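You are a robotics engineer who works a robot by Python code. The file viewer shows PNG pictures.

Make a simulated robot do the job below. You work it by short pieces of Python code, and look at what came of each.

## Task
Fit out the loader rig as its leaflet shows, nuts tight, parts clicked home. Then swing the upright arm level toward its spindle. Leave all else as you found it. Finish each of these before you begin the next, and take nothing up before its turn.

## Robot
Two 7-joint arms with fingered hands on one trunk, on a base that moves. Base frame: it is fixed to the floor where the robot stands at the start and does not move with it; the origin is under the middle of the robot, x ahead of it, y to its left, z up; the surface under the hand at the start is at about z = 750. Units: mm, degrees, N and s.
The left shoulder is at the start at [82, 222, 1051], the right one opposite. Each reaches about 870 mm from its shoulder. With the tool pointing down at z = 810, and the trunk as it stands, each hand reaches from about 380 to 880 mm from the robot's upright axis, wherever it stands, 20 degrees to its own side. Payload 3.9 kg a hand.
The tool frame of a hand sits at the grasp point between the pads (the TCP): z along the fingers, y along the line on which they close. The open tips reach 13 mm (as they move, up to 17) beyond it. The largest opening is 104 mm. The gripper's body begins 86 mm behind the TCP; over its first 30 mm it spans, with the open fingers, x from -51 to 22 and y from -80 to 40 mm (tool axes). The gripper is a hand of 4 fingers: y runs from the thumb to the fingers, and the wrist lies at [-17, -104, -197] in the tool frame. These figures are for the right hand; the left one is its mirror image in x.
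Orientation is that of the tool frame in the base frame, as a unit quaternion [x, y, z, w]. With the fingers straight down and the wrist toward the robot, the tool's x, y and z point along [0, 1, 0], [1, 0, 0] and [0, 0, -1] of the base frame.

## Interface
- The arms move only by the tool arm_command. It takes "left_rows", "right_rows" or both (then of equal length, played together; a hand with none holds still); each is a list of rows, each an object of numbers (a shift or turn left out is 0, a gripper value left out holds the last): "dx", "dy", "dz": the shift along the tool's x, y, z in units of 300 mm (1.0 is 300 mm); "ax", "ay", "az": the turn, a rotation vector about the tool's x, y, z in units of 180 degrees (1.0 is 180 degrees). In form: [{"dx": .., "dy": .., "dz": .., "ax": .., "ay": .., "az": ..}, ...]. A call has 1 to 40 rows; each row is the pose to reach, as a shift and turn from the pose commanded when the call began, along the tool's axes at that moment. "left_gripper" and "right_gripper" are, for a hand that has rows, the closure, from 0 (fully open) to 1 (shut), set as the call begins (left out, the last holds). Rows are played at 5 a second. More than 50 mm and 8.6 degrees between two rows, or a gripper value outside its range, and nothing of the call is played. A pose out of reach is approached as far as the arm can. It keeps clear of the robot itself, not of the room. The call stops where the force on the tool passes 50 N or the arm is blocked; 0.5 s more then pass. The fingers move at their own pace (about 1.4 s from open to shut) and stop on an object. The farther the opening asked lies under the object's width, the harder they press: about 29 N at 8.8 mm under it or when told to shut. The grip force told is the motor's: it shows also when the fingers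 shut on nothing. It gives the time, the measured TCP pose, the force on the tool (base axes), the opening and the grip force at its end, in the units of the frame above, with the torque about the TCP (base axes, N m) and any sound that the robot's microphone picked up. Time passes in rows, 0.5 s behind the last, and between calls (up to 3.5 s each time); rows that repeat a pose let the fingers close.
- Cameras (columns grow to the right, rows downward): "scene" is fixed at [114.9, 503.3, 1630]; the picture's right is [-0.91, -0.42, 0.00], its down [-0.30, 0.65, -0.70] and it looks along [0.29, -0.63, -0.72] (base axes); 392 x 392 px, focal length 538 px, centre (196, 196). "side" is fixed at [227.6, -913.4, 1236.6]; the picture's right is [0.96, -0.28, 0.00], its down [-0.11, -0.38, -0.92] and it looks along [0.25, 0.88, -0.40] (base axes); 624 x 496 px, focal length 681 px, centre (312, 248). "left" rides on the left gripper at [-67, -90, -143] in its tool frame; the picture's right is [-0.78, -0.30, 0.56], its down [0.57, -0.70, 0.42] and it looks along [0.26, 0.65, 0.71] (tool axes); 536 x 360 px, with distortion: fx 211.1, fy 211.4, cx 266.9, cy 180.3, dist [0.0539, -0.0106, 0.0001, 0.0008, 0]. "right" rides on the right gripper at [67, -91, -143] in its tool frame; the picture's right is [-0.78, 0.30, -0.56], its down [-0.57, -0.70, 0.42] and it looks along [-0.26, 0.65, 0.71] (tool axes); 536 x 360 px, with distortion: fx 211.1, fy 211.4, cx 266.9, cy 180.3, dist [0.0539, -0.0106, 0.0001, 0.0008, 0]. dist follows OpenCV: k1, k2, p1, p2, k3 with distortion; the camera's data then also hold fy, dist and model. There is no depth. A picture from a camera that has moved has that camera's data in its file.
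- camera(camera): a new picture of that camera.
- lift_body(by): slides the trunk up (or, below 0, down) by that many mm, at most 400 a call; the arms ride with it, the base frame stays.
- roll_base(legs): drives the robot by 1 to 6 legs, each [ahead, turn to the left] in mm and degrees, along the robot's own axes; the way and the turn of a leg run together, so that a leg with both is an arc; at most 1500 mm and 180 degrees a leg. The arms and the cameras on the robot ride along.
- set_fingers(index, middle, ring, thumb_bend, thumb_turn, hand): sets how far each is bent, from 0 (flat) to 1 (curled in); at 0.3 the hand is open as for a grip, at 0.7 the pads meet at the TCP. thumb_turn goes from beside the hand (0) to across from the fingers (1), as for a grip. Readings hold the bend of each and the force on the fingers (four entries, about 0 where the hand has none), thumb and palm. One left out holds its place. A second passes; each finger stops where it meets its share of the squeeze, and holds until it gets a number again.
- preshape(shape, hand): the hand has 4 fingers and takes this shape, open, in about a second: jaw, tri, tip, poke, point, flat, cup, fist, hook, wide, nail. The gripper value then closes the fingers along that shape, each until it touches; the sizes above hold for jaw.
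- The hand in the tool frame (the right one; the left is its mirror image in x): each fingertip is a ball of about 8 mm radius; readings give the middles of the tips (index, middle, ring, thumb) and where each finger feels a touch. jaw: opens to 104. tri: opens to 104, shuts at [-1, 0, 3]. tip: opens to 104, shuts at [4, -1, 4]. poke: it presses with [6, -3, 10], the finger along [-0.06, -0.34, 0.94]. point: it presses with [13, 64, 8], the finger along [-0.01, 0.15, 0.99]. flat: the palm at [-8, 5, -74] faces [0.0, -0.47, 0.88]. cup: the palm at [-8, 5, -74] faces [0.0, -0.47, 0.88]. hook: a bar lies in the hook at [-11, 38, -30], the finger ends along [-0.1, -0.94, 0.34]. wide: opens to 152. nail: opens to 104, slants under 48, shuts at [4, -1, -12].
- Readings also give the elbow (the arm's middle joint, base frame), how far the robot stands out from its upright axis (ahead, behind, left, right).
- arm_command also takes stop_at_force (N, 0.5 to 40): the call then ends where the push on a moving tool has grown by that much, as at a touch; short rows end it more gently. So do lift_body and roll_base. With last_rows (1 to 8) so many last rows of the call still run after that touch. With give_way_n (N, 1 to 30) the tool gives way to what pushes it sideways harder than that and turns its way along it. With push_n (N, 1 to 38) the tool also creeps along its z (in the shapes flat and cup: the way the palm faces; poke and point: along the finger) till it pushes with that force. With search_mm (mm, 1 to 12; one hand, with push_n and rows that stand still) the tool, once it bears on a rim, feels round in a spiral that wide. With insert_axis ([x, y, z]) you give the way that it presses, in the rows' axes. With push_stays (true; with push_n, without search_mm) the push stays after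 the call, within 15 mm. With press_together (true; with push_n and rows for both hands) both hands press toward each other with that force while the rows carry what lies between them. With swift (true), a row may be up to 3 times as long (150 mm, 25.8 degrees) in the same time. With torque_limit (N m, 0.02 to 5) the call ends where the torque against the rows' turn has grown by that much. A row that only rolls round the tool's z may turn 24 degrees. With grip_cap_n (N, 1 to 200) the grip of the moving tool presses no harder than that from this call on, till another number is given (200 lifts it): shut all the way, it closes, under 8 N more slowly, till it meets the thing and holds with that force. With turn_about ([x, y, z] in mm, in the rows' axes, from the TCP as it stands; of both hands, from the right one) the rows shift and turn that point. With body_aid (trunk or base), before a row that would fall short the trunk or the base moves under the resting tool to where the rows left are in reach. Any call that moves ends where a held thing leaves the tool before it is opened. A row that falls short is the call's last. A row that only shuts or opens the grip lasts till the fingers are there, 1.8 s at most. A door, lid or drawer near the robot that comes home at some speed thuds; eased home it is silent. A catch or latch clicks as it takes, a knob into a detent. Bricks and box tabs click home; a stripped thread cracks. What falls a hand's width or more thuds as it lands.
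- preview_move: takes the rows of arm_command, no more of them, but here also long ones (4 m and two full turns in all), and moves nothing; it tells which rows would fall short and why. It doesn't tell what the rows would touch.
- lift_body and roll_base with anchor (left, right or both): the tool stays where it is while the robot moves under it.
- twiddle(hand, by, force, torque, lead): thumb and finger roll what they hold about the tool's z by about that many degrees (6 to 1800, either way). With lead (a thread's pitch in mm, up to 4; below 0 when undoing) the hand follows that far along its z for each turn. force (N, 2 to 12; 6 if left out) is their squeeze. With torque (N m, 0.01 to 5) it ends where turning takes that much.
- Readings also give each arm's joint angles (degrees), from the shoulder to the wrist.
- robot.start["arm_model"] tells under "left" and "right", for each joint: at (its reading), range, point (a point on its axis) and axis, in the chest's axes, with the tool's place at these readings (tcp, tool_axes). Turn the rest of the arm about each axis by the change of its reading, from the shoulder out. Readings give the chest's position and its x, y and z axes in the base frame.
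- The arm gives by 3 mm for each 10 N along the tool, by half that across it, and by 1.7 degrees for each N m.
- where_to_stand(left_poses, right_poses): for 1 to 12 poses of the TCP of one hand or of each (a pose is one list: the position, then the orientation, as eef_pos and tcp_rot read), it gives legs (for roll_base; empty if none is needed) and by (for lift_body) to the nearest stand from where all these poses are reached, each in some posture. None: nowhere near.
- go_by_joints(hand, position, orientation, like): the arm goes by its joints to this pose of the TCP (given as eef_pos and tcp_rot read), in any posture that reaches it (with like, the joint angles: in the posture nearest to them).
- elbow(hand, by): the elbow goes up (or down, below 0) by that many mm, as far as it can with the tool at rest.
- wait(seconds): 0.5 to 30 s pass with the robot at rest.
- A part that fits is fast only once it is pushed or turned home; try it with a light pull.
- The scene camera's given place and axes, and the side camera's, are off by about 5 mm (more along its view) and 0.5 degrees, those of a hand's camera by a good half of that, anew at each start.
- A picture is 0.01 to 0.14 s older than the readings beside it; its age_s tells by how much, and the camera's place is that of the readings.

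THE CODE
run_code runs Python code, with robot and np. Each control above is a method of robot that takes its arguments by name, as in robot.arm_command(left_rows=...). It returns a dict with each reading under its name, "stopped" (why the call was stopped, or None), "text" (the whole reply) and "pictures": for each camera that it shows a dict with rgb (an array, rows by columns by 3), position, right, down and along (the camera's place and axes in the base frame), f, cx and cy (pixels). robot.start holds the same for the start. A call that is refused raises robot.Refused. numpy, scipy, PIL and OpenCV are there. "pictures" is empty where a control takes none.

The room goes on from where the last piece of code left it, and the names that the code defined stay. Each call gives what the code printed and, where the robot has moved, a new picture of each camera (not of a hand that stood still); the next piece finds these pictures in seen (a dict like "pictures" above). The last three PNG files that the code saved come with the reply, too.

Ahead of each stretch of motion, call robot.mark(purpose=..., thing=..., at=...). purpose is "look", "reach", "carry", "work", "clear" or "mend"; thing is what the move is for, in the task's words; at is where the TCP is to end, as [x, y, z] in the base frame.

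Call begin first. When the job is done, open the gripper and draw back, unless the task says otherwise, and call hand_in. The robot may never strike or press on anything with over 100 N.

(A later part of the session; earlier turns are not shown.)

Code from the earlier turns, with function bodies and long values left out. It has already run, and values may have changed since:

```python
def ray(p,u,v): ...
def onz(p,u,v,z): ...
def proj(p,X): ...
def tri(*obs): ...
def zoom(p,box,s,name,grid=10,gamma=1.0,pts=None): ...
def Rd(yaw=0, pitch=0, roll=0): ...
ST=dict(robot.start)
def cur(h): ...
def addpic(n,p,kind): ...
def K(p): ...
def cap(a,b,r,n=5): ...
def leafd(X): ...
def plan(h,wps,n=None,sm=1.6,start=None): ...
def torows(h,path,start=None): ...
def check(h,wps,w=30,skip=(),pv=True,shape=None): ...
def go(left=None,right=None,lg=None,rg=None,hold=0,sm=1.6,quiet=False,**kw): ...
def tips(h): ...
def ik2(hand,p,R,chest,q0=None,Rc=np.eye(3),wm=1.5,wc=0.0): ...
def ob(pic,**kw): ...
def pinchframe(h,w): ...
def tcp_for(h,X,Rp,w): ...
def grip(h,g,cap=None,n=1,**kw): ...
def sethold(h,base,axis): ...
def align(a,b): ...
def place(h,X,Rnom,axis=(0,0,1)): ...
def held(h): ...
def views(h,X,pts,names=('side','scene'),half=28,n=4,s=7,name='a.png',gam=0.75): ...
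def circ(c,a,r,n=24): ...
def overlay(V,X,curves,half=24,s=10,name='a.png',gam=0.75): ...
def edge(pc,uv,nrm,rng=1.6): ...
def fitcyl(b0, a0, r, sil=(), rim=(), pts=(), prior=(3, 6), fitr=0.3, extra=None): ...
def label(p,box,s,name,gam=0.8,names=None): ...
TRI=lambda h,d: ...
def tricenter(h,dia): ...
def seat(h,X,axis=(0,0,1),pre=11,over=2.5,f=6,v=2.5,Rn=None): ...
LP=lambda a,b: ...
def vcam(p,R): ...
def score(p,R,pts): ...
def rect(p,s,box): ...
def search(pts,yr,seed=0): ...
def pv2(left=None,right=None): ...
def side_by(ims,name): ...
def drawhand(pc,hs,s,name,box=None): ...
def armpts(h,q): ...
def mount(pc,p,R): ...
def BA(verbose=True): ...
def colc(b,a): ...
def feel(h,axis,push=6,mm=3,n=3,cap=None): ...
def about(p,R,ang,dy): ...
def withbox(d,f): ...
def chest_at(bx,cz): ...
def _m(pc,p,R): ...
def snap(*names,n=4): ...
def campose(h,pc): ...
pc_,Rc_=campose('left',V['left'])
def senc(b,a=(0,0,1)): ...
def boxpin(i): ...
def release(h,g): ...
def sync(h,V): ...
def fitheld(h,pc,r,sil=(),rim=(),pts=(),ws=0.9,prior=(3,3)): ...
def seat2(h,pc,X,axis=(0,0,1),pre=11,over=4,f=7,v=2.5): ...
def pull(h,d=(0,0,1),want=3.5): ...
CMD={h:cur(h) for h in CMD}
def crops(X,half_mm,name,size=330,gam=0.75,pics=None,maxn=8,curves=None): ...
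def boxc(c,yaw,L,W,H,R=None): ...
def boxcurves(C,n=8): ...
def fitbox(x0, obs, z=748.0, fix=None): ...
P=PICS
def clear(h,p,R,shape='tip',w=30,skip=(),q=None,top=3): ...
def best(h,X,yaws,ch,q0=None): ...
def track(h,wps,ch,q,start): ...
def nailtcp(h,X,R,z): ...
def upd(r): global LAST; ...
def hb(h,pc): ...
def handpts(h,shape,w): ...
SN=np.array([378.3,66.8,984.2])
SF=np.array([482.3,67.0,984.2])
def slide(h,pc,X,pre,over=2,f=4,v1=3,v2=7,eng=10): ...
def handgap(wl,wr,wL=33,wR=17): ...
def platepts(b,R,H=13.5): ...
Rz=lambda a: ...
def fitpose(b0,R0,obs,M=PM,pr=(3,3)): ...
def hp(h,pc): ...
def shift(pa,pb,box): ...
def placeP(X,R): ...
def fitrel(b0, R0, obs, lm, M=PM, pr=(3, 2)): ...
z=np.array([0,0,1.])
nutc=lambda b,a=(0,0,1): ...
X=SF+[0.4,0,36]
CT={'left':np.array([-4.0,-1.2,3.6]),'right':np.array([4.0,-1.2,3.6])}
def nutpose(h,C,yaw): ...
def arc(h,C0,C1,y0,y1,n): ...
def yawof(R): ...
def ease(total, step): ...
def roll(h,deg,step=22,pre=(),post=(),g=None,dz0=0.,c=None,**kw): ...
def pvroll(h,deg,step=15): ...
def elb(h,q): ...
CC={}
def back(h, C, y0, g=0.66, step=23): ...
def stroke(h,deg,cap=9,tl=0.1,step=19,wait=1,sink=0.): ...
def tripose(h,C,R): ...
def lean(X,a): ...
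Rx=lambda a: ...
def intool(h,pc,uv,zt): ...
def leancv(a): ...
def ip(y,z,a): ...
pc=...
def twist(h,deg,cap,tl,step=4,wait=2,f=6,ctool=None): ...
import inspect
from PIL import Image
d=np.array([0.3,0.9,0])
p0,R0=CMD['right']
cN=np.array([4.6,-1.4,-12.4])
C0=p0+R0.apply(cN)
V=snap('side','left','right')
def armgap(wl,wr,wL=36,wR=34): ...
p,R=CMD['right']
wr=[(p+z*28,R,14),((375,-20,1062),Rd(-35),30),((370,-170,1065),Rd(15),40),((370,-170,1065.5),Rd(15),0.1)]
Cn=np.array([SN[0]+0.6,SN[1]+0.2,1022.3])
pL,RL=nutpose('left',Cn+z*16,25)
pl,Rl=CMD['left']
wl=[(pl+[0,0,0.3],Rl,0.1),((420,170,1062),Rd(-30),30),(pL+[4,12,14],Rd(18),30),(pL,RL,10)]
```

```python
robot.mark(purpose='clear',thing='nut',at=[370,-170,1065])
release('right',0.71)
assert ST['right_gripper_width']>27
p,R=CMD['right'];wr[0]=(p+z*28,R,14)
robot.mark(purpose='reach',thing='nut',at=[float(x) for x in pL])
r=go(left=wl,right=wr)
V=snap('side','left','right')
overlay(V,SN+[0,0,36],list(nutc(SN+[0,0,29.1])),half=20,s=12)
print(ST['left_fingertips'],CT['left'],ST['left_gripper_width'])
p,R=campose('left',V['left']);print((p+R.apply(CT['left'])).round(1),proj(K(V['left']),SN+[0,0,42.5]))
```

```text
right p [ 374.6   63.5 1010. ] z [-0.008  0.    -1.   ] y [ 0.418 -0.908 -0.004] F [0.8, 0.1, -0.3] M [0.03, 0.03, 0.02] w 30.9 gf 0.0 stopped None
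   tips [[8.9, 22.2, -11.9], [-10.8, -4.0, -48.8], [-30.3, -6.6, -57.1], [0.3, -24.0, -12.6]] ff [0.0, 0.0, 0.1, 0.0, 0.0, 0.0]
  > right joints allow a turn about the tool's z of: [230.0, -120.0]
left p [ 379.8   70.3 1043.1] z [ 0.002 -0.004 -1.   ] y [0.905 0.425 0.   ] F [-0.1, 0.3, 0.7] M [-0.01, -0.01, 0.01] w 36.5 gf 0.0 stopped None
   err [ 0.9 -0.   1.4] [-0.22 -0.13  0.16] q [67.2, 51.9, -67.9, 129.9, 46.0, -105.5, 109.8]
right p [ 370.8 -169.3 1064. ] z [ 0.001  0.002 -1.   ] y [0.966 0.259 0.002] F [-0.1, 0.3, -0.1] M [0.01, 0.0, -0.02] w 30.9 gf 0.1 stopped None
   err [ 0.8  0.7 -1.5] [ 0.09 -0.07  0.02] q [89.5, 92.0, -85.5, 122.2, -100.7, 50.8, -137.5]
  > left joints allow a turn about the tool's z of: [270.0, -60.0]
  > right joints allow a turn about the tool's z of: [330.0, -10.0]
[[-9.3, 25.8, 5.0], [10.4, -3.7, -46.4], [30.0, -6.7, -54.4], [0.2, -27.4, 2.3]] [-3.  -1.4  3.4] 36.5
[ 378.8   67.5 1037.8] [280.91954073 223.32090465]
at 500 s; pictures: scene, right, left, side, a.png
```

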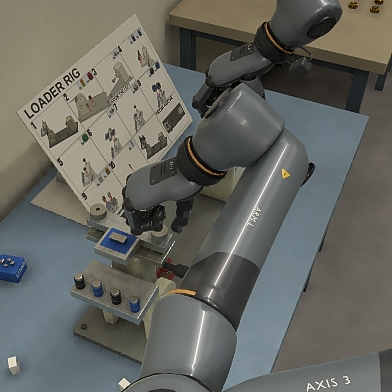

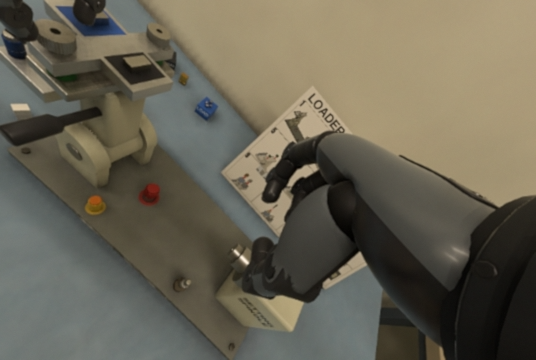

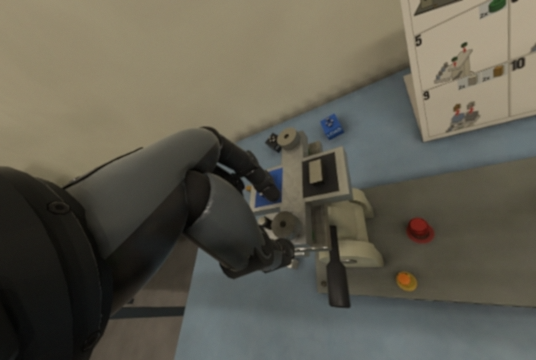

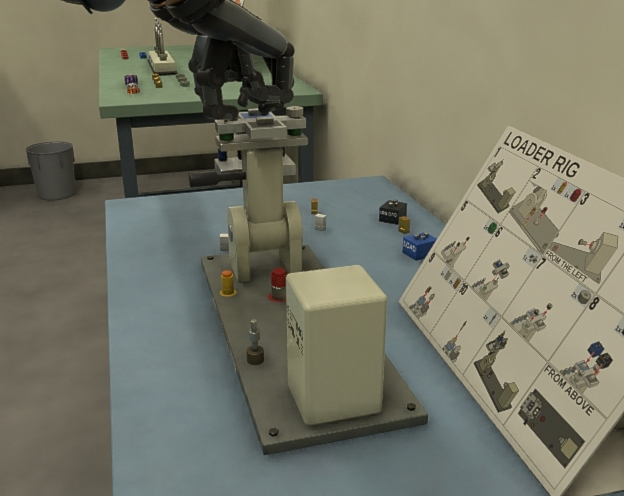

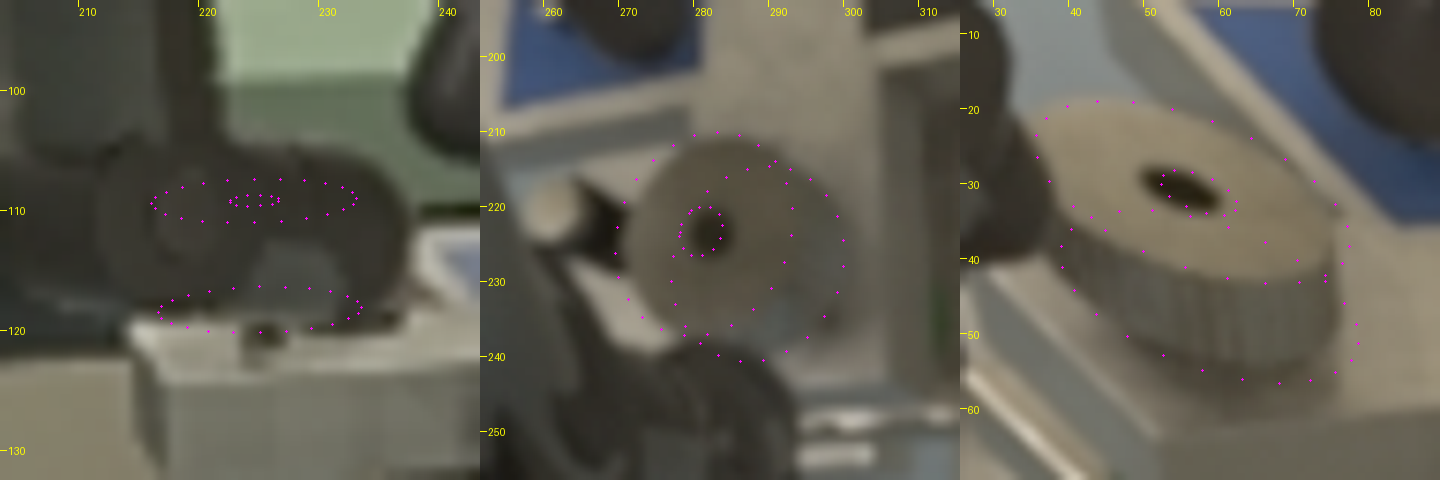

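```python
print(shift(P['S3'],V['side'],(212,122,284,152)))
addpic('RN0',V['right'],'right')
X=onz(K(V['left']),(282.3,223.5),1026.6);print(X)
pc,Rc_=campose('left',V['left']);Cm=pc+Rc_.apply(CT['left'])
d=np.array([X[0],X[1],1022.0])-Cm;print(d)
robot.mark(purpose='reach',thing='nut',at=[379,69,1026])
p,R=CMD['left']
r=go(left=[(p+[d[0],d[1],-5],R,6),(p+d,R,5)],stop_at_force=4,sm=1.0)
p,R=cur('left');print((p+R.apply(CT['left'])).round(1))
robot.mark(purpose='work',thing='nut',at=[379,69,1026])
grip('left',1.0,cap=9)
print(ST['left_touch'])
```

```text
(array([-0.18,  0.09], dtype=float32), 0.943)
Traceback (most recent call last):
  File "code197", line 3, in <module>
    X=onz(K(V['left']),(282.3,223.5),1026.6);print(X)
TypeError: onz() missing 1 required positional argument: 'z'
at 500 s; pictures: none, as the robot has not moved
```

```python
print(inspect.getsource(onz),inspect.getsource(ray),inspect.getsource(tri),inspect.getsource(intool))
X=onz(V['left'],282.3,223.5,1026.6);print(X)
assert np.linalg.norm(X[:2]-SN[:2])<2.5
pc,Rc_=campose('left',V['left']);Cm=pc+Rc_.apply(CT['left'])
d=np.array([X[0],X[1],1022.0])-Cm;print(d)
robot.mark(purpose='reach',thing='nut',at=[379,69,1026])
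p,R=CMD['left']
r=go(left=[(p+[d[0],d[1],-5],R,6),(p+d,R,5)],stop_at_force=4,sm=1.0)
p,R=cur('left');print((p+R.apply(CT['left'])).round(1))
robot.mark(purpose='work',thing='nut',at=[379,69,1026])
grip('left',1.0,cap=9)
print(ST['left_touch'])
```

```text
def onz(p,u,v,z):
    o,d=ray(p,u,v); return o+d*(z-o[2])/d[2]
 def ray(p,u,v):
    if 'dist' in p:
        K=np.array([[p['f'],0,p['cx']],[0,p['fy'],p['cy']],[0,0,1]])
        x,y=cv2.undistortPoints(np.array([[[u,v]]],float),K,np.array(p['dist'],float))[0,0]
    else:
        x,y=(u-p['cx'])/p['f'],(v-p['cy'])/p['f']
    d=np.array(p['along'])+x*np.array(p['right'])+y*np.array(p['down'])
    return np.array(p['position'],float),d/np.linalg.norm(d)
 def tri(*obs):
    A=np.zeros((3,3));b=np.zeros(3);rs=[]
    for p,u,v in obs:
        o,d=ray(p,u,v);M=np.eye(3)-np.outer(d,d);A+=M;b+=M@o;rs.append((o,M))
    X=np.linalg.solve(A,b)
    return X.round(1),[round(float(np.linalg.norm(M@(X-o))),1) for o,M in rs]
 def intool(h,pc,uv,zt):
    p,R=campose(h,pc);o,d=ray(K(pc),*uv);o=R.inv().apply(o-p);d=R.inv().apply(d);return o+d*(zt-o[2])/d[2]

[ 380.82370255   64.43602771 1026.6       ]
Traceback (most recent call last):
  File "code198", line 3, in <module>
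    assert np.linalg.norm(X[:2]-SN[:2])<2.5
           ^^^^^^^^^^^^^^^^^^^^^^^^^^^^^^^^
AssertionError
at 500 s; pictures: none, as the robot has not moved
```

```python
X=onz(K(V['left']),282.3,223.5,1026.6);print(X)
assert np.linalg.norm(X[:2]-SN[:2])<2.0
pc,Rc_=campose('left',V['left']);Cm=pc+Rc_.apply(CT['left'])
d=np.array([X[0],X[1],1022.0])-Cm;print(d)
robot.mark(purpose='reach',thing='nut',at=[379,69,1026])
p,R=CMD['left']
r=go(left=[(p+[d[0],d[1],-5],R,6),(p+d,R,5)],stop_at_force=4,sm=1.0)
p,R=cur('left');print((p+R.apply(CT['left'])).round(1))
robot.mark(purpose='work',thing='nut',at=[379,69,1026])
grip('left',1.0,cap=9)
print(ST['left_touch'])
```

```text
[ 377.99477113   65.4214438  1026.6       ]
[ -0.80880845  -2.07359973 -15.76415052]
left p [ 378.4   68.4 1025.3] z [ 0.002 -0.001 -1.   ] y [0.906 0.424 0.001] F [0.1, -0.1, -1.2] M [0.01, -0.02, 0.02] w 36.5 gf 0.1 stopped None
   err [-0.1  0.2 -1.2] [ 0.03 -0.04  0.  ] q [66.0, 51.2, -69.7, 129.4, 43.7, -104.5, 110.4]
  > left joints allow a turn about the tool's z of: [270.0, -60.0]
[ 378.4   65.1 1021.9]
left p [ 380.1   68.5 1026.2] z [ 0.003 -0.002 -1.   ] y [0.906 0.424 0.002] F [1.9, 0.2, 0.7] M [0.01, -0.02, 0.02] w 16.4 gf 8.7 stopped None
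   tips [[-7.1, 15.1, 5.0], [10.7, -3.8, -51.2], [29.9, -7.3, -58.8], [0.5, -19.1, 2.7]] ff [10.4, 0.0, 0.0, 0.0, 7.6, 0.0]
  > left joints allow a turn about the tool's z of: [270.0, -60.0]
[[-6.8, 10.7, 4.5], None, None, [-1.0, -13.2, 3.5]]
at 504 s; pictures: scene, left, side
```

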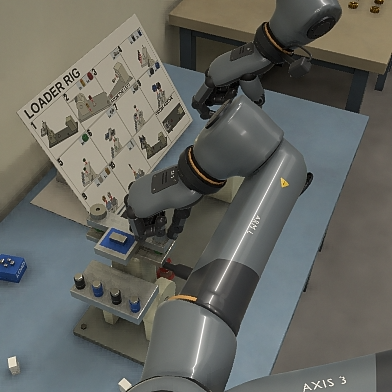

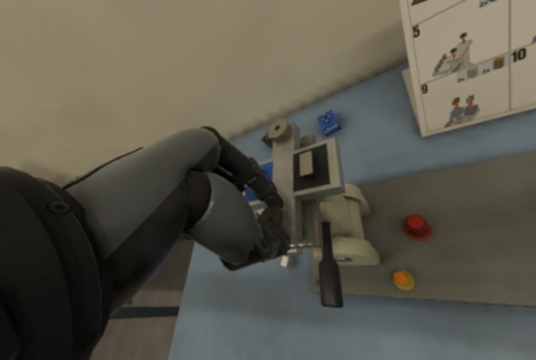

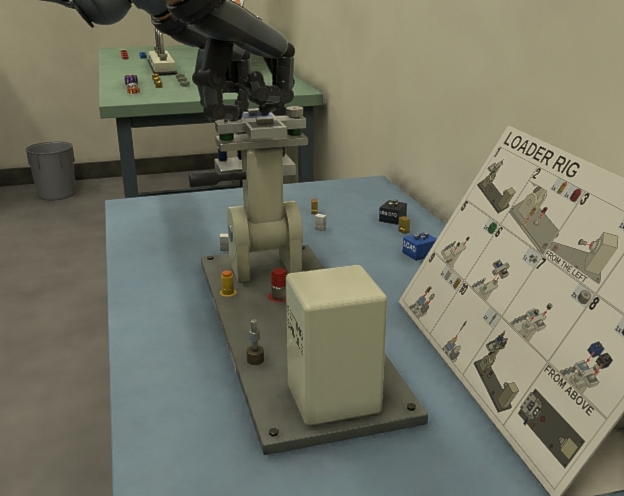

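```python
pvroll('left',170,19)
r=roll('left',170,19,push_n=2.5)
print(ST['left_joint angles'],ST['left_touch'])
p,R=cur('left');CC['left']=p+R.apply(CT['left']);CC['leftyaw']=yawof(R)
V=snap('right');
def nutview(name='a.png'):
    ims=[zoom(P['RN0'],(25,5,90,65),8,None,10,0.7),zoom(V['right'],(25,5,90,65),8,None,10,0.7)]
    im=Image.new('RGB',(1040,480));im.paste(ims[0],(0,0));im.paste(ims[1],(520,0));im.save(name)
nutview()
```

```text
every row is in reach
left yaw -145 C [ 377.9   67.2 1021. ] z [ 0.004 -0.002] F [-0.6, 3.5, 2.5] M [0.0, -0.02, 0.0] w 18.2 gf 8.4   t 506.2
[70.9, 45.4, -56.9, 90.2, 119.2, -96.1, -84.0] [[-6.9, 9.2, 4.0], None, None, [-0.7, -15.0, 3.4]]
at 506 s; pictures: scene, left, side, a.png
```

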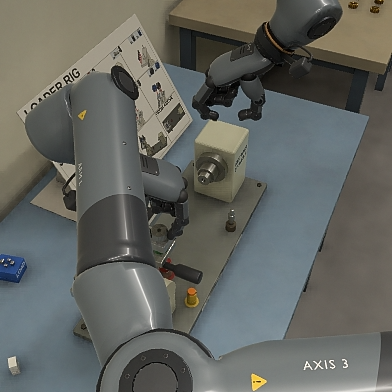

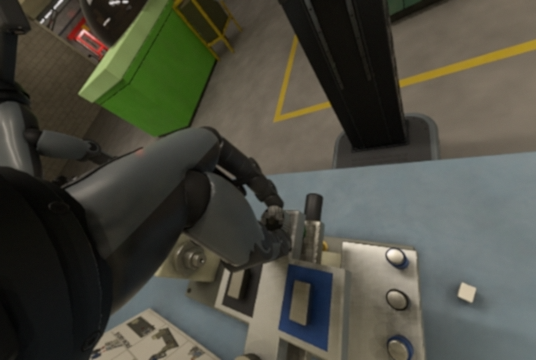

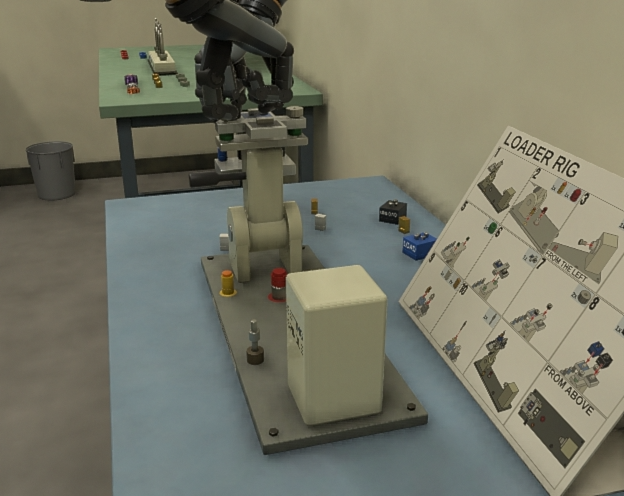

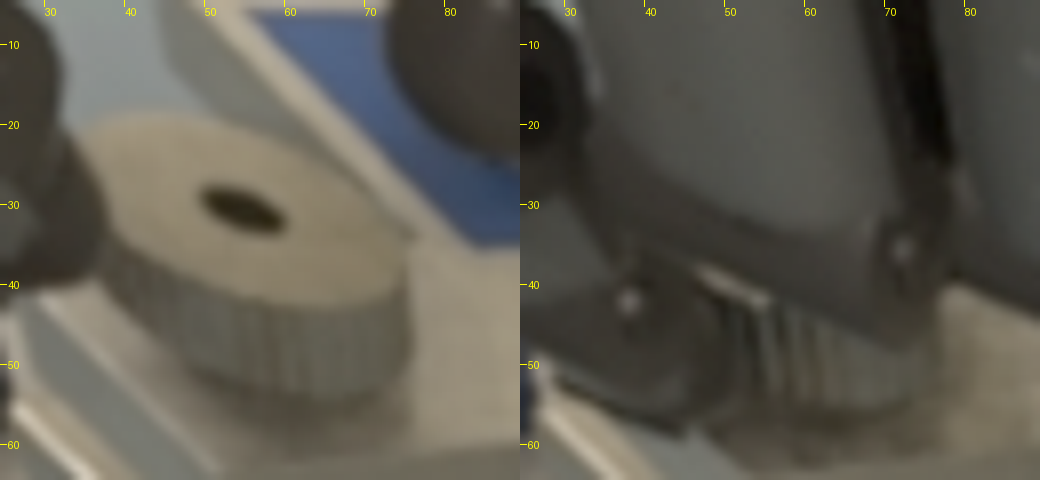

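```python
robot.mark(purpose='work',thing='nut',at=[379,69,1025])
turned=275
def cyc(C,deg=170,y0=25):
    global turned
    back('left',C,y0)
    if np.abs(ST['left_force']).max()>4:return False
    r=stroke('left',deg);turned+=deg
    return not(r['stopped'] or abs(ST['left_moment'][2])>0.055 or np.hypot(*ST['left_force'][:2])>5.5)
for i in range(3):
    if not cyc((378.8,66.5,1021.8)):break
back('left',(378.8,66.5,1021.5),25) if False else None
V=snap('right','left');nutview();print(turned)
```

```text
back yaw 25 C [ 377.6   63.7 1020.9] z [ 0.009 -0.001] F [-0.2, 0.2, -0.8] w 34.9 q [  64.   50.  -68.  129.   42. -106.  109.] 
 stroke 170 C [ 379.    68.9 1020.3] F [-2.6, 5.6, -1.1] M [0.01, 0.05, 0.05] w 18.5 gf 9.7 [[-6.1, 9.2, 3.6], None, None, [-1.1, -14.2, 3.3]]   t 511.8
445
at 512 s; pictures: scene, side, a.png
```

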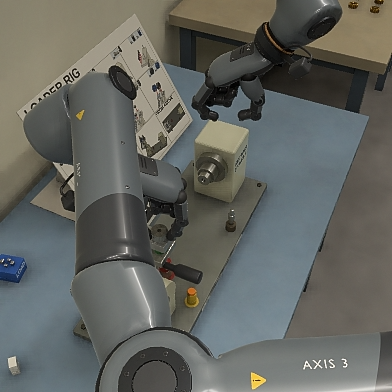

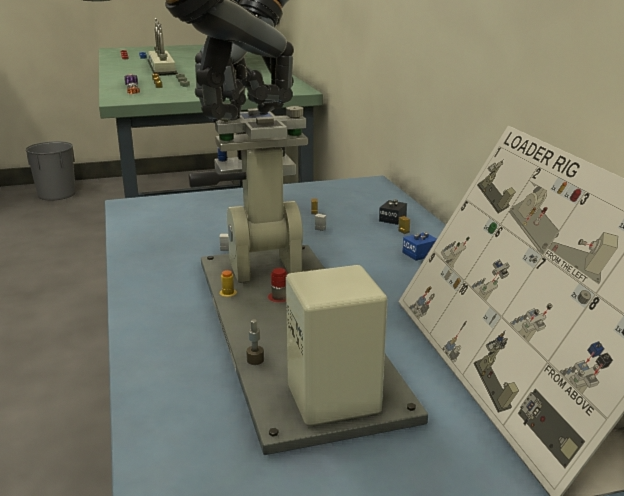

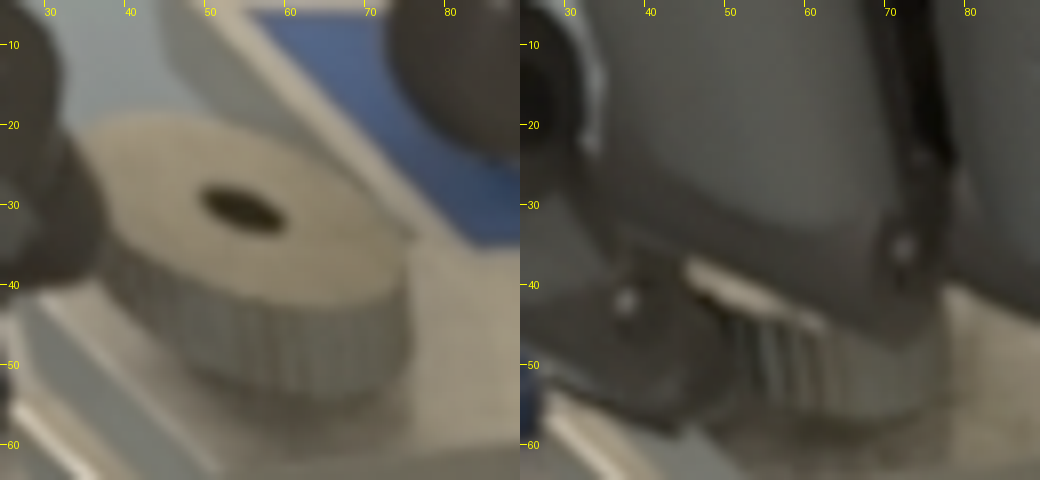

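```python
V=snap('side');print(shift(P['S3'],V['side'],(212,124,284,152)))
def stroke(h,deg,cap=9,tl=0.1,step=19,wait=1,drift=(0,0,0),**kw):
    c=CT[h];y0=yawof(cur(h)[1]);d=Rd(CC[h+'yaw']).inv().apply(np.array(drift,float))/300
    rows=[dict(az=0.0)]*wait+[dict(dx=float(d[0]*a/deg),dy=float(d[1]*a/deg),dz=float(d[2]*a/deg),az=float(a/180)) for a in ease(deg,step)]
    r=upd(robot.arm_command(**{h+'_rows':rows,h+'_gripper':1.0,'turn_about':[float(x) for x in c]},grip_cap_n=cap,torque_limit=tl,**kw))
    p,R=cur(h);CMD[h]=(p,R);CC[h+'yaw']=yawof(R);CC[h]=CC[h]+np.array(drift)*((y0-yawof(R))/deg)
    print(' stroke %.0f'%(y0-yawof(R)),'C',(p+R.apply(c)).round(1),'F',ST[h+'_force'],'M',ST[h+'_moment'],'w',ST[h+'_gripper_width'],'gf',ST[h+'_grip_force'],ST[h+'_touch'],r['stopped'] or '',r.get('heard',''),'t',r['clock']);return r
def cyc(C,deg=170,y0=25,drift=(-1.2,1.8,0)):
    global turned
    back('left',C,y0)
    if np.abs(ST['left_force']).max()>4:return False
    r=stroke('left',deg,drift=drift);turned+=deg
    return not(r['stopped'] or abs(ST['left_moment'][2])>0.06 or np.hypot(*ST['left_force'][:2])>5.5)
CC['left']=np.array([378.1,64.1,1021.1])
robot.mark(purpose='work',thing='nut',at=[379,69,1025])
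for i in range(3):
    if not cyc((378.5,65.8,1021.8)):break
V=snap('right','left','side');nutview();print(turned,shift(P['S3'],V['side'],(212,124,284,152)))
```

```text
(array([-0.12,  0.19], dtype=float32), 0.948)
 back yaw 25 C [ 379.    66.3 1022.4] z [ 0.005 -0.003] F [-0.6, 0.1, -0.8] w 34.2 q [  65.   51.  -69.  130.   43. -105.  110.] 
 stroke 170 C [ 378.6   67.8 1021. ] F [1.1, -0.2, 0.2] M [0.01, 0.01, 0.02] w 19.4 gf 8.9 [[-6.7, 9.7, 3.3], None, None, [-1.7, -13.6, 1.4]]   t 517.9
 back yaw 25 C [ 379.1   65.2 1021.2] z [ 0.001 -0.006] F [0.1, -0.3, -0.6] w 35.2 q [  65.   51.  -69.  129.   43. -104.  110.] 
 stroke 170 C [ 377.4   69.5 1021.9] F [-1.6, 1.5, 0.9] M [0.0, 0.02, 0.05] w 19.5 gf 9.1 [[-6.1, 10.0, 3.9], None, None, [-0.1, -13.0, 3.0]]   t 524.0
 back yaw 25 C [ 378.7   64.5 1021.1] z [ 0.003 -0.002] F [-0.1, -0.3, 0.8] w 34.4 q [  66.   52.  -70.  130.   44. -104.  111.] 
 stroke 170 C [ 378.3   67.4 1021.2] F [1.7, -0.8, 0.7] M [-0.01, -0.03, 0.04] w 17.9 gf 9.2 [[-6.4, 9.2, 4.3], None, None, [-0.9, -13.5, 3.0]]   t 530.3
955 (array([-0.19,  0.17], dtype=float32), 0.947)
at 530 s; pictures: scene, side, a.png
```

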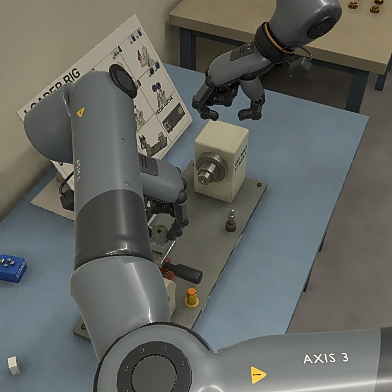

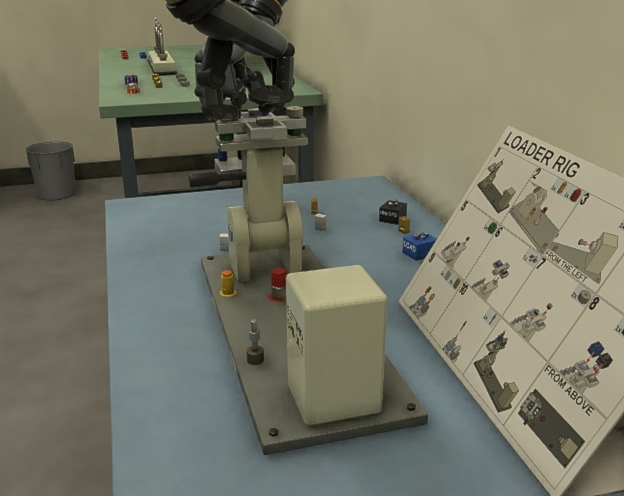

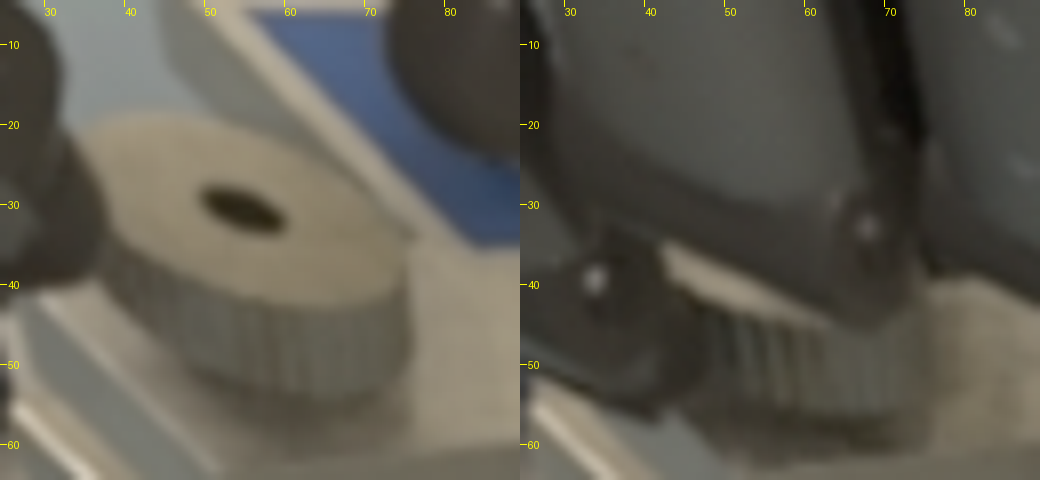

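```python
back('left',(378.5,65.8,1021.3),25)
V=snap('right','left',n=6);addpic('RN1',V['right'],'right');nutview()
def holec(pc,c0,r=7):
    im=pc['rgb'].astype(float).mean(2);u0,v0=int(round(c0[0])),int(round(c0[1]));w=im[v0-5:v0+6,u0-r:u0+r+1];t=np.clip(np.percentile(w,75)*0.75-w,0,None)
    vv,uu=np.mgrid[v0-5:v0+6,u0-r:u0+r+1];return np.array([(t*uu).sum(),(t*vv).sum()])/t.sum()
h0=holec(P['RN0'],(55,31));h1=holec(V['right'],(55,33));s=shift(P['RN0'],V['right'],(60,62,130,100));print(h0,h1,s)
k=K(V['right']);print(proj(k,SN+[0,0,38.5])-proj(k,SN+[0,0,42.5]))
```

```text
back yaw 25 C [ 378.7   66.1 1022.1] z [ 0.003 -0.007] F [0.3, -0.4, -0.4] w 34.7 q [  67.   52.  -70.  130.   45. -104.  111.] 
[54.96173631 30.88872845] [56.68435754 34.25799898] (array([0.62, 0.44], dtype=float32), 0.938)
[0.71364114 4.35070682]
at 533 s; pictures: scene, left, side, a.png
```

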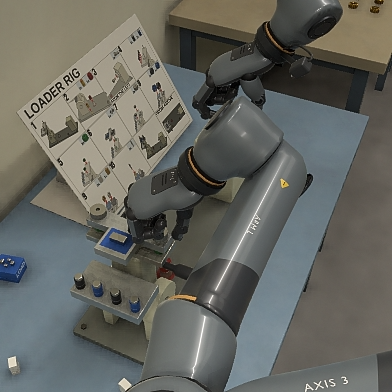

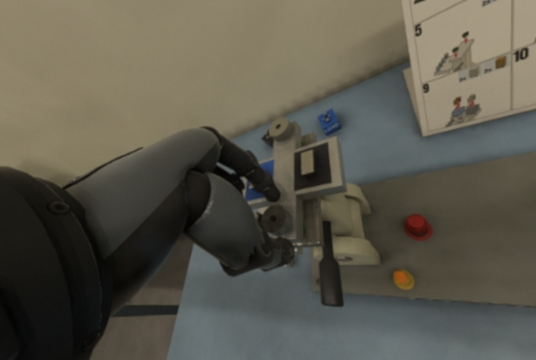

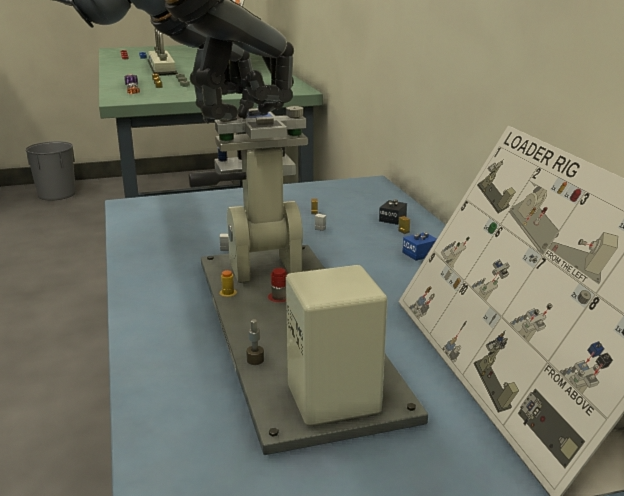

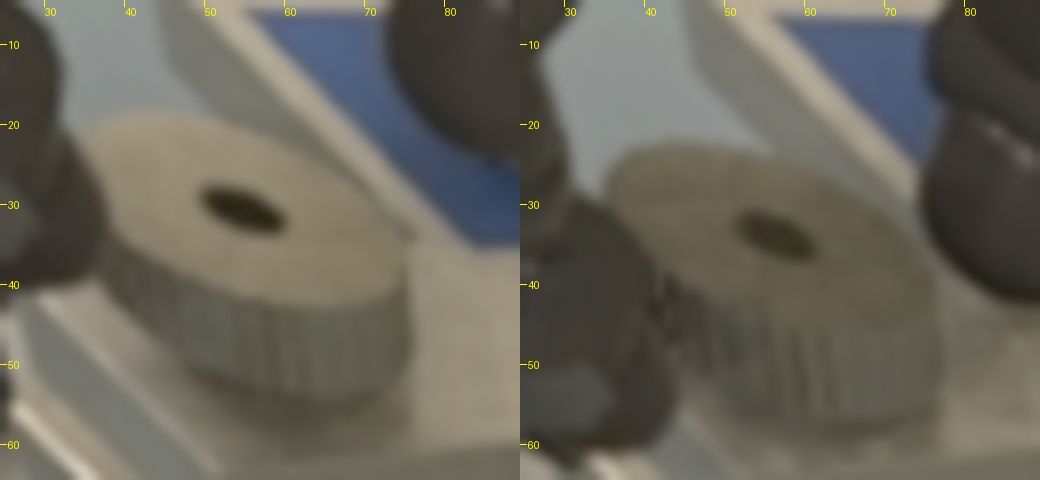

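```python
robot.mark(purpose='work',thing='nut',at=[379,69,1025])
r=stroke('left',170,drift=(-1.2,1.8,0));turned+=170
ok=not(r['stopped'] or abs(ST['left_moment'][2])>0.06 or np.hypot(*ST['left_force'][:2])>5)
if ok:
    back('left',(378.5,65.8,1020.9),25)
    V=snap('right',n=6);nutview();h1=holec(V['right'],(56,34));s=shift(P['RN0'],V['right'],(60,62,130,100));print(h1,s,h1-h0-s[0])
```

```text
stroke 170 C [ 378.1   67.4 1021.7] F [2.9, -1.8, 0.5] M [0.01, 0.0, 0.0] w 21.5 gf 8.8 [[-6.9, 10.2, 3.9], None, None, [0.2, -13.0, 2.0]]   t 536.7
 back yaw 25 C [ 377.1   67.3 1020.7] z [-0.001 -0.002] F [0.1, -0.2, 1.2] w 36.8 q [  68.   53.  -71.  130.   46. -103.  112.] 
[55.7170088  33.82355816] (array([-0.08, -0.06], dtype=float32), 0.979) [0.83527249 2.99482971]
at 539 s; pictures: scene, side, a.png
```

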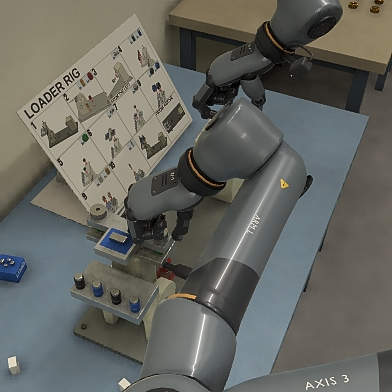

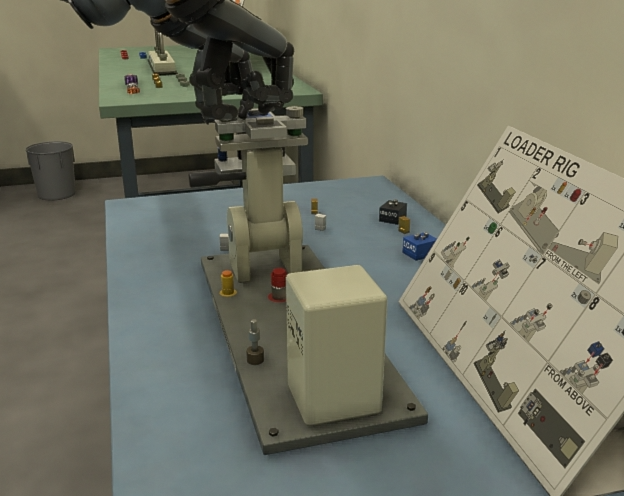

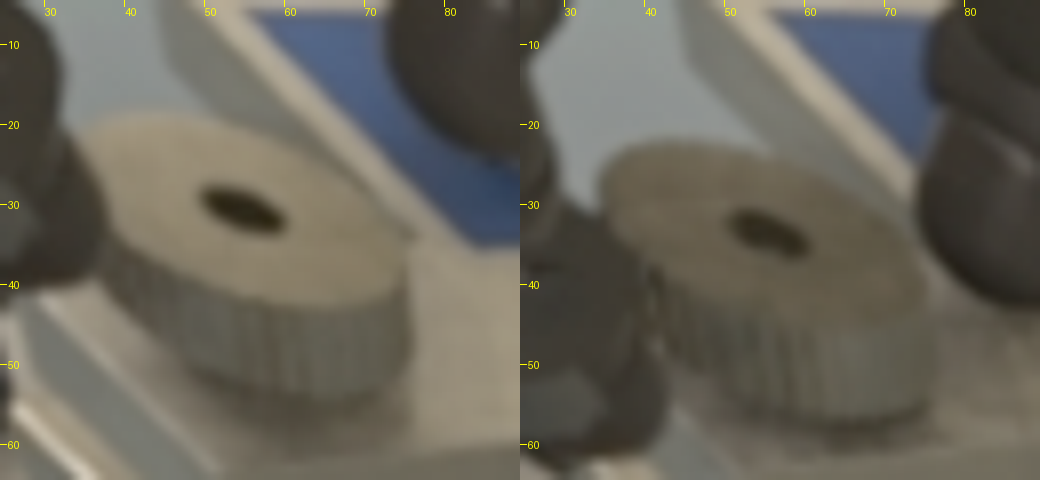

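```python
robot.mark(purpose='work',thing='nut',at=[379,69,1024])
def tight(r): return bool(r['stopped']) or abs(ST['left_moment'][2])>0.06 or np.hypot(*ST['left_force'][:2])>5
for i,dg in enumerate((100,70)):
    r=stroke('left',dg,wait=1 if i==0 else 0,drift=np.array((-1.2,1.2,0))*dg/170);turned+=dg
    if tight(r):break
print(turned,tight(r))
```

```text
stroke 100 C [ 378.9   68.  1020.4] F [1.5, 0.8, -0.2] M [0.01, 0.01, 0.05] w 21.0 gf 4.0 [[-7.7, 11.4, 4.5], None, None, [-0.9, -12.9, 2.7]]   t 542.0
 stroke 70 C [ 377.4   69.7 1020.8] F [1.4, 4.1, 0.2] M [0.01, -0.04, 0.04] w 22.4 gf 8.3 [[-6.0, 9.0, 3.5], None, None, [-0.4, -13.1, 3.6]]   t 543.5
1295 False
at 544 s; pictures: scene, left, side
```

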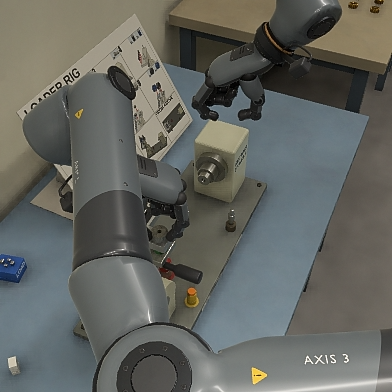

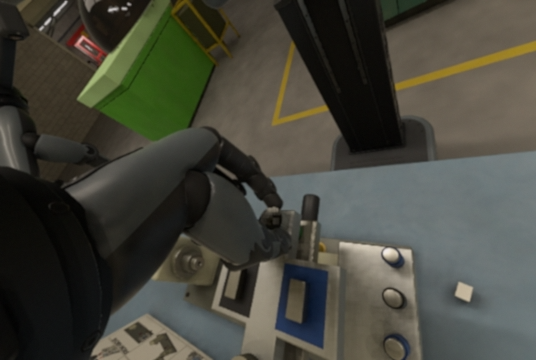

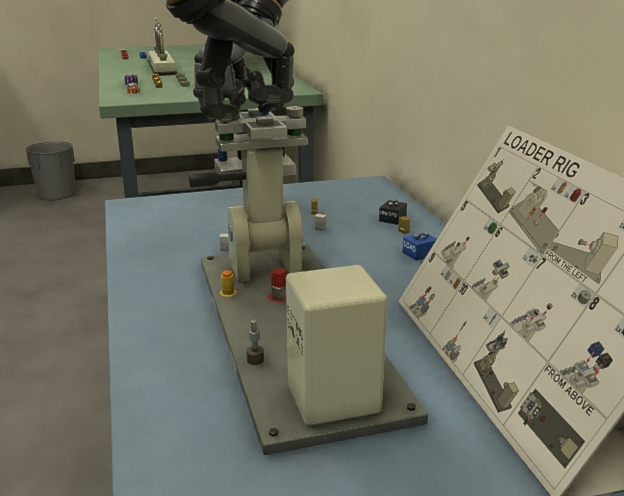

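```python
robot.mark(purpose='work',thing='nut',at=[379,69,1024])
back('left',(378.5,66.2,1020.7),15)
V=snap('right',n=6);nutview();h1=holec(V['right'],(56,34));s=shift(P['RN0'],V['right'],(60,62,130,100));print(h1,s,h1-h0-s[0])
for i,dg in enumerate((45,40)):
    r=stroke('left',dg,wait=2 if i==0 else 0,step=15,drift=np.array((-1.2,1.5,0))*dg/170);turned+=dg
    if tight(r):break
print(turned,tight(r))
```

```text
back yaw 15 C [ 380.1   66.3 1020.5] z [ 0.004 -0.001] F [0.2, 0.8, 1.0] w 33.0 q [ 65.  56. -70. 132.  42. -96. 101.] 
[55.75087108 34.76350174] (array([-0.03,  0.13], dtype=float32), 0.977) [0.81913477 3.74477329]
 stroke 45 C [ 378.4   65.9 1019.8] F [0.6, -0.8, 0.5] M [-0.01, 0.0, 0.03] w 20.0 gf 8.9 [[-6.6, 9.7, 3.9], None, None, [-0.1, -14.0, 2.8]]   t 548.4
 stroke 40 C [ 379.2   67.2 1020.6] F [-0.2, -2.0, 0.0] M [-0.03, 0.01, 0.03] w 20.6 gf 8.7 [[-6.1, 9.4, 4.5], None, None, [-0.3, -12.1, 2.3]]   t 550.1
1380 False
at 550 s; pictures: scene, left, side, a.png
```

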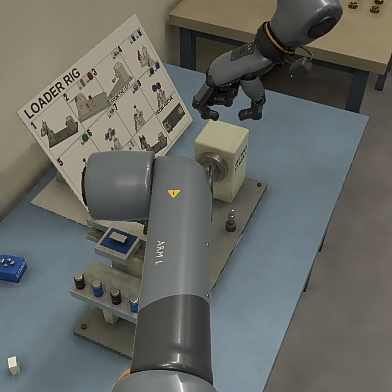

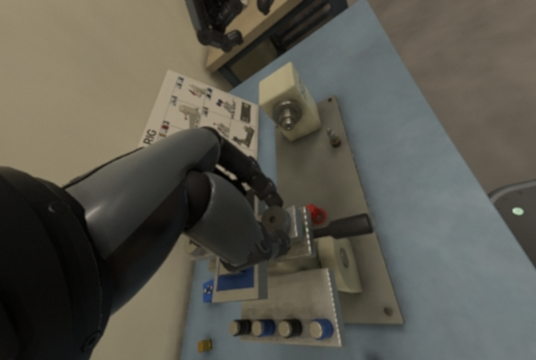

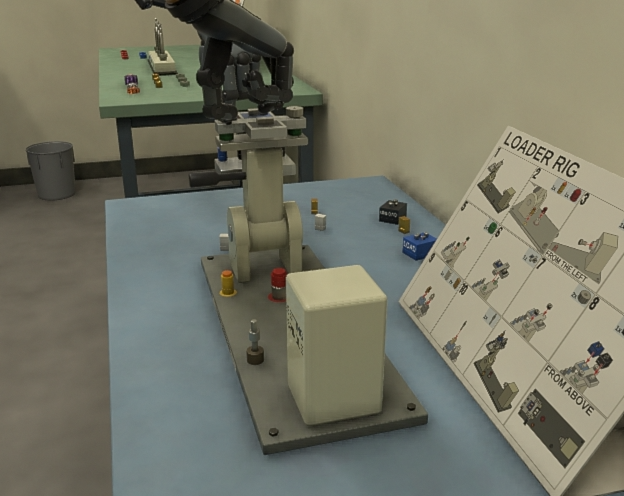

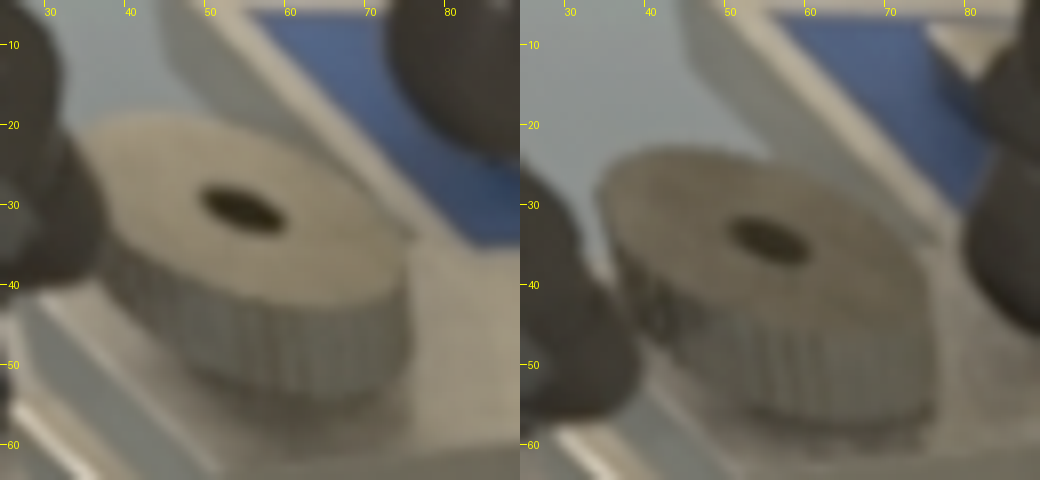

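```python
robot.mark(purpose='work',thing='nut',at=[379,69,1024])
CMD['left']=cur('left')
r=twist('left',50,20,0.12,step=5,wait=2,f=6)
print(yawof(cur('left')[1]))
```

```text
turned 49.9 C [ 379.2   66.2 1020. ] F [-2.0, -0.7, 0.2] M [-0.01, -0.01, -0.01] w 18.5 gf 20.1 [-7.5, 14.8, 3.9] [0.8, -19.9, 1.8] [[-7.5, 9.6, 4.0], None, None, [0.5, -13.0, 2.0]] [19.1, 0.0, 0.0, 0.0, 17.9, 0.0]  
-120.01921831510877
at 553 s; pictures: scene, left, side
```

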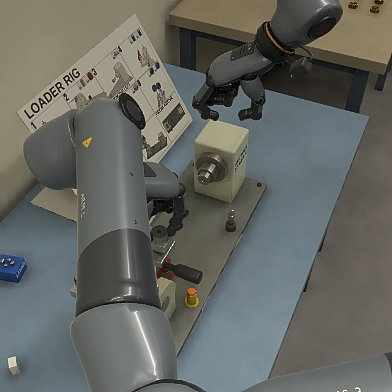

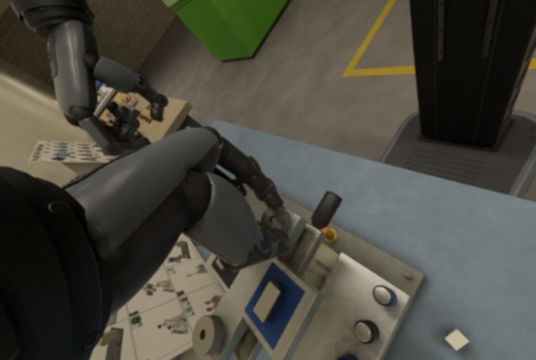

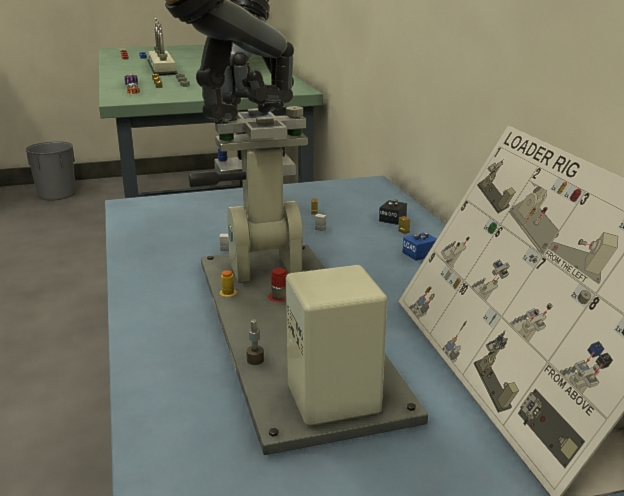

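```python
turned+=50
r=twist('left',28,20,0.12,step=4.5,wait=0,f=6)
print(yawof(cur('left')[1]),ST['left_joint angles'])
```

```text
turned 28.2 C [ 379.3   67.4 1022.3] F [-0.9, -1.1, 0.5] M [0.01, -0.03, 0.03] w 17.6 gf 11.5 [-7.5, 14.8, 3.9] [-1.4, -20.4, 3.1] [[-7.1, 9.4, 4.1], None, None, [-2.2, -12.9, 3.8]] [10.5, 0.0, 0.0, 0.0, 9.4, 0.0]  
-148.2540651233051 [73.3, 45.1, -59.5, 88.4, 121.2, -97.0, -87.7]
at 555 s; pictures: scene, left, side
```

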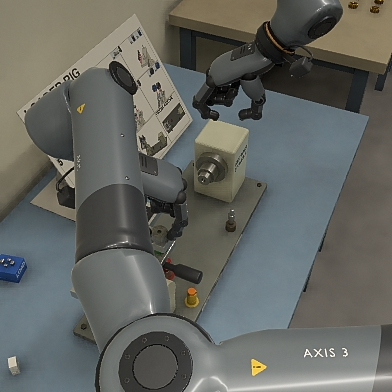

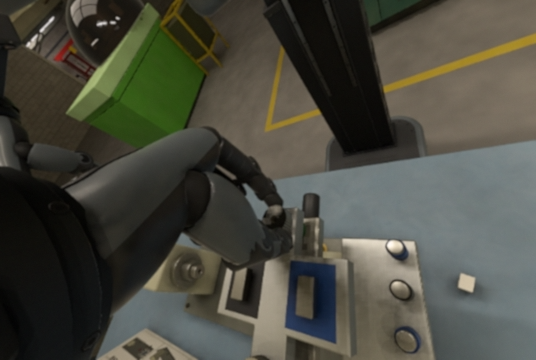

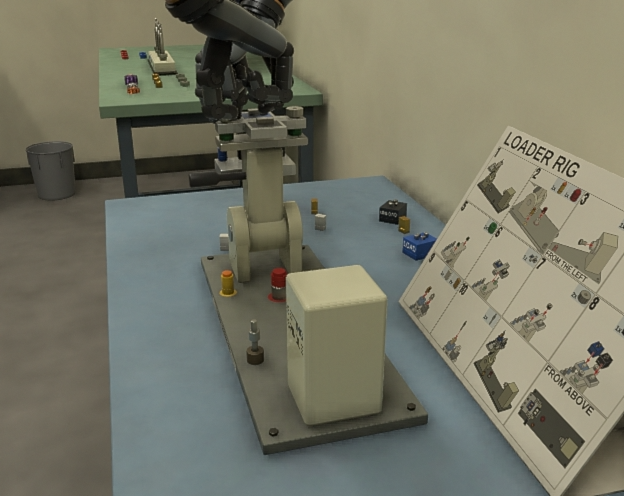

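```python
turned+=28
p,R=cur('left');CC['leftyaw']=yawof(R);CC['left']=np.array([378.2,67.3,1020.9])
robot.mark(purpose='work',thing='nut',at=[379,69,1024])
back('left',(378.7,66.3,1020.4),-10)
V=snap('right','left',n=8);nutview();h1=holec(V['right'],(56,35));s=shift(P['RN0'],V['right'],(60,62,130,100));print(h1,s,h1-h0-s[0])
overlay({'r':V['right'],'l':V['left']},SN+[0,0,32],list(nutc(SN+[0,0,25.1])),half=20,s=12,name='b.png')
overlay({'r':V['right'],'l':V['left']},SF+[0,0,32],list(nutc(SF+[0,0,25.1])),half=14,s=17,name='c.png')
```

```text
back yaw -10 C [ 380.2   65.3 1020.6] z [ 0.005 -0.009] F [-0.2, -0.8, 1.0] w 35.6 q [ 64.  65. -70. 134.  44. -74.  79.] 
[56.53357084 35.38366676] (array([0.38, 0.29], dtype=float32), 0.919) [1.19183454 4.20493831]
at 558 s; pictures: scene, left, side, a.png, b.png, c.png
```

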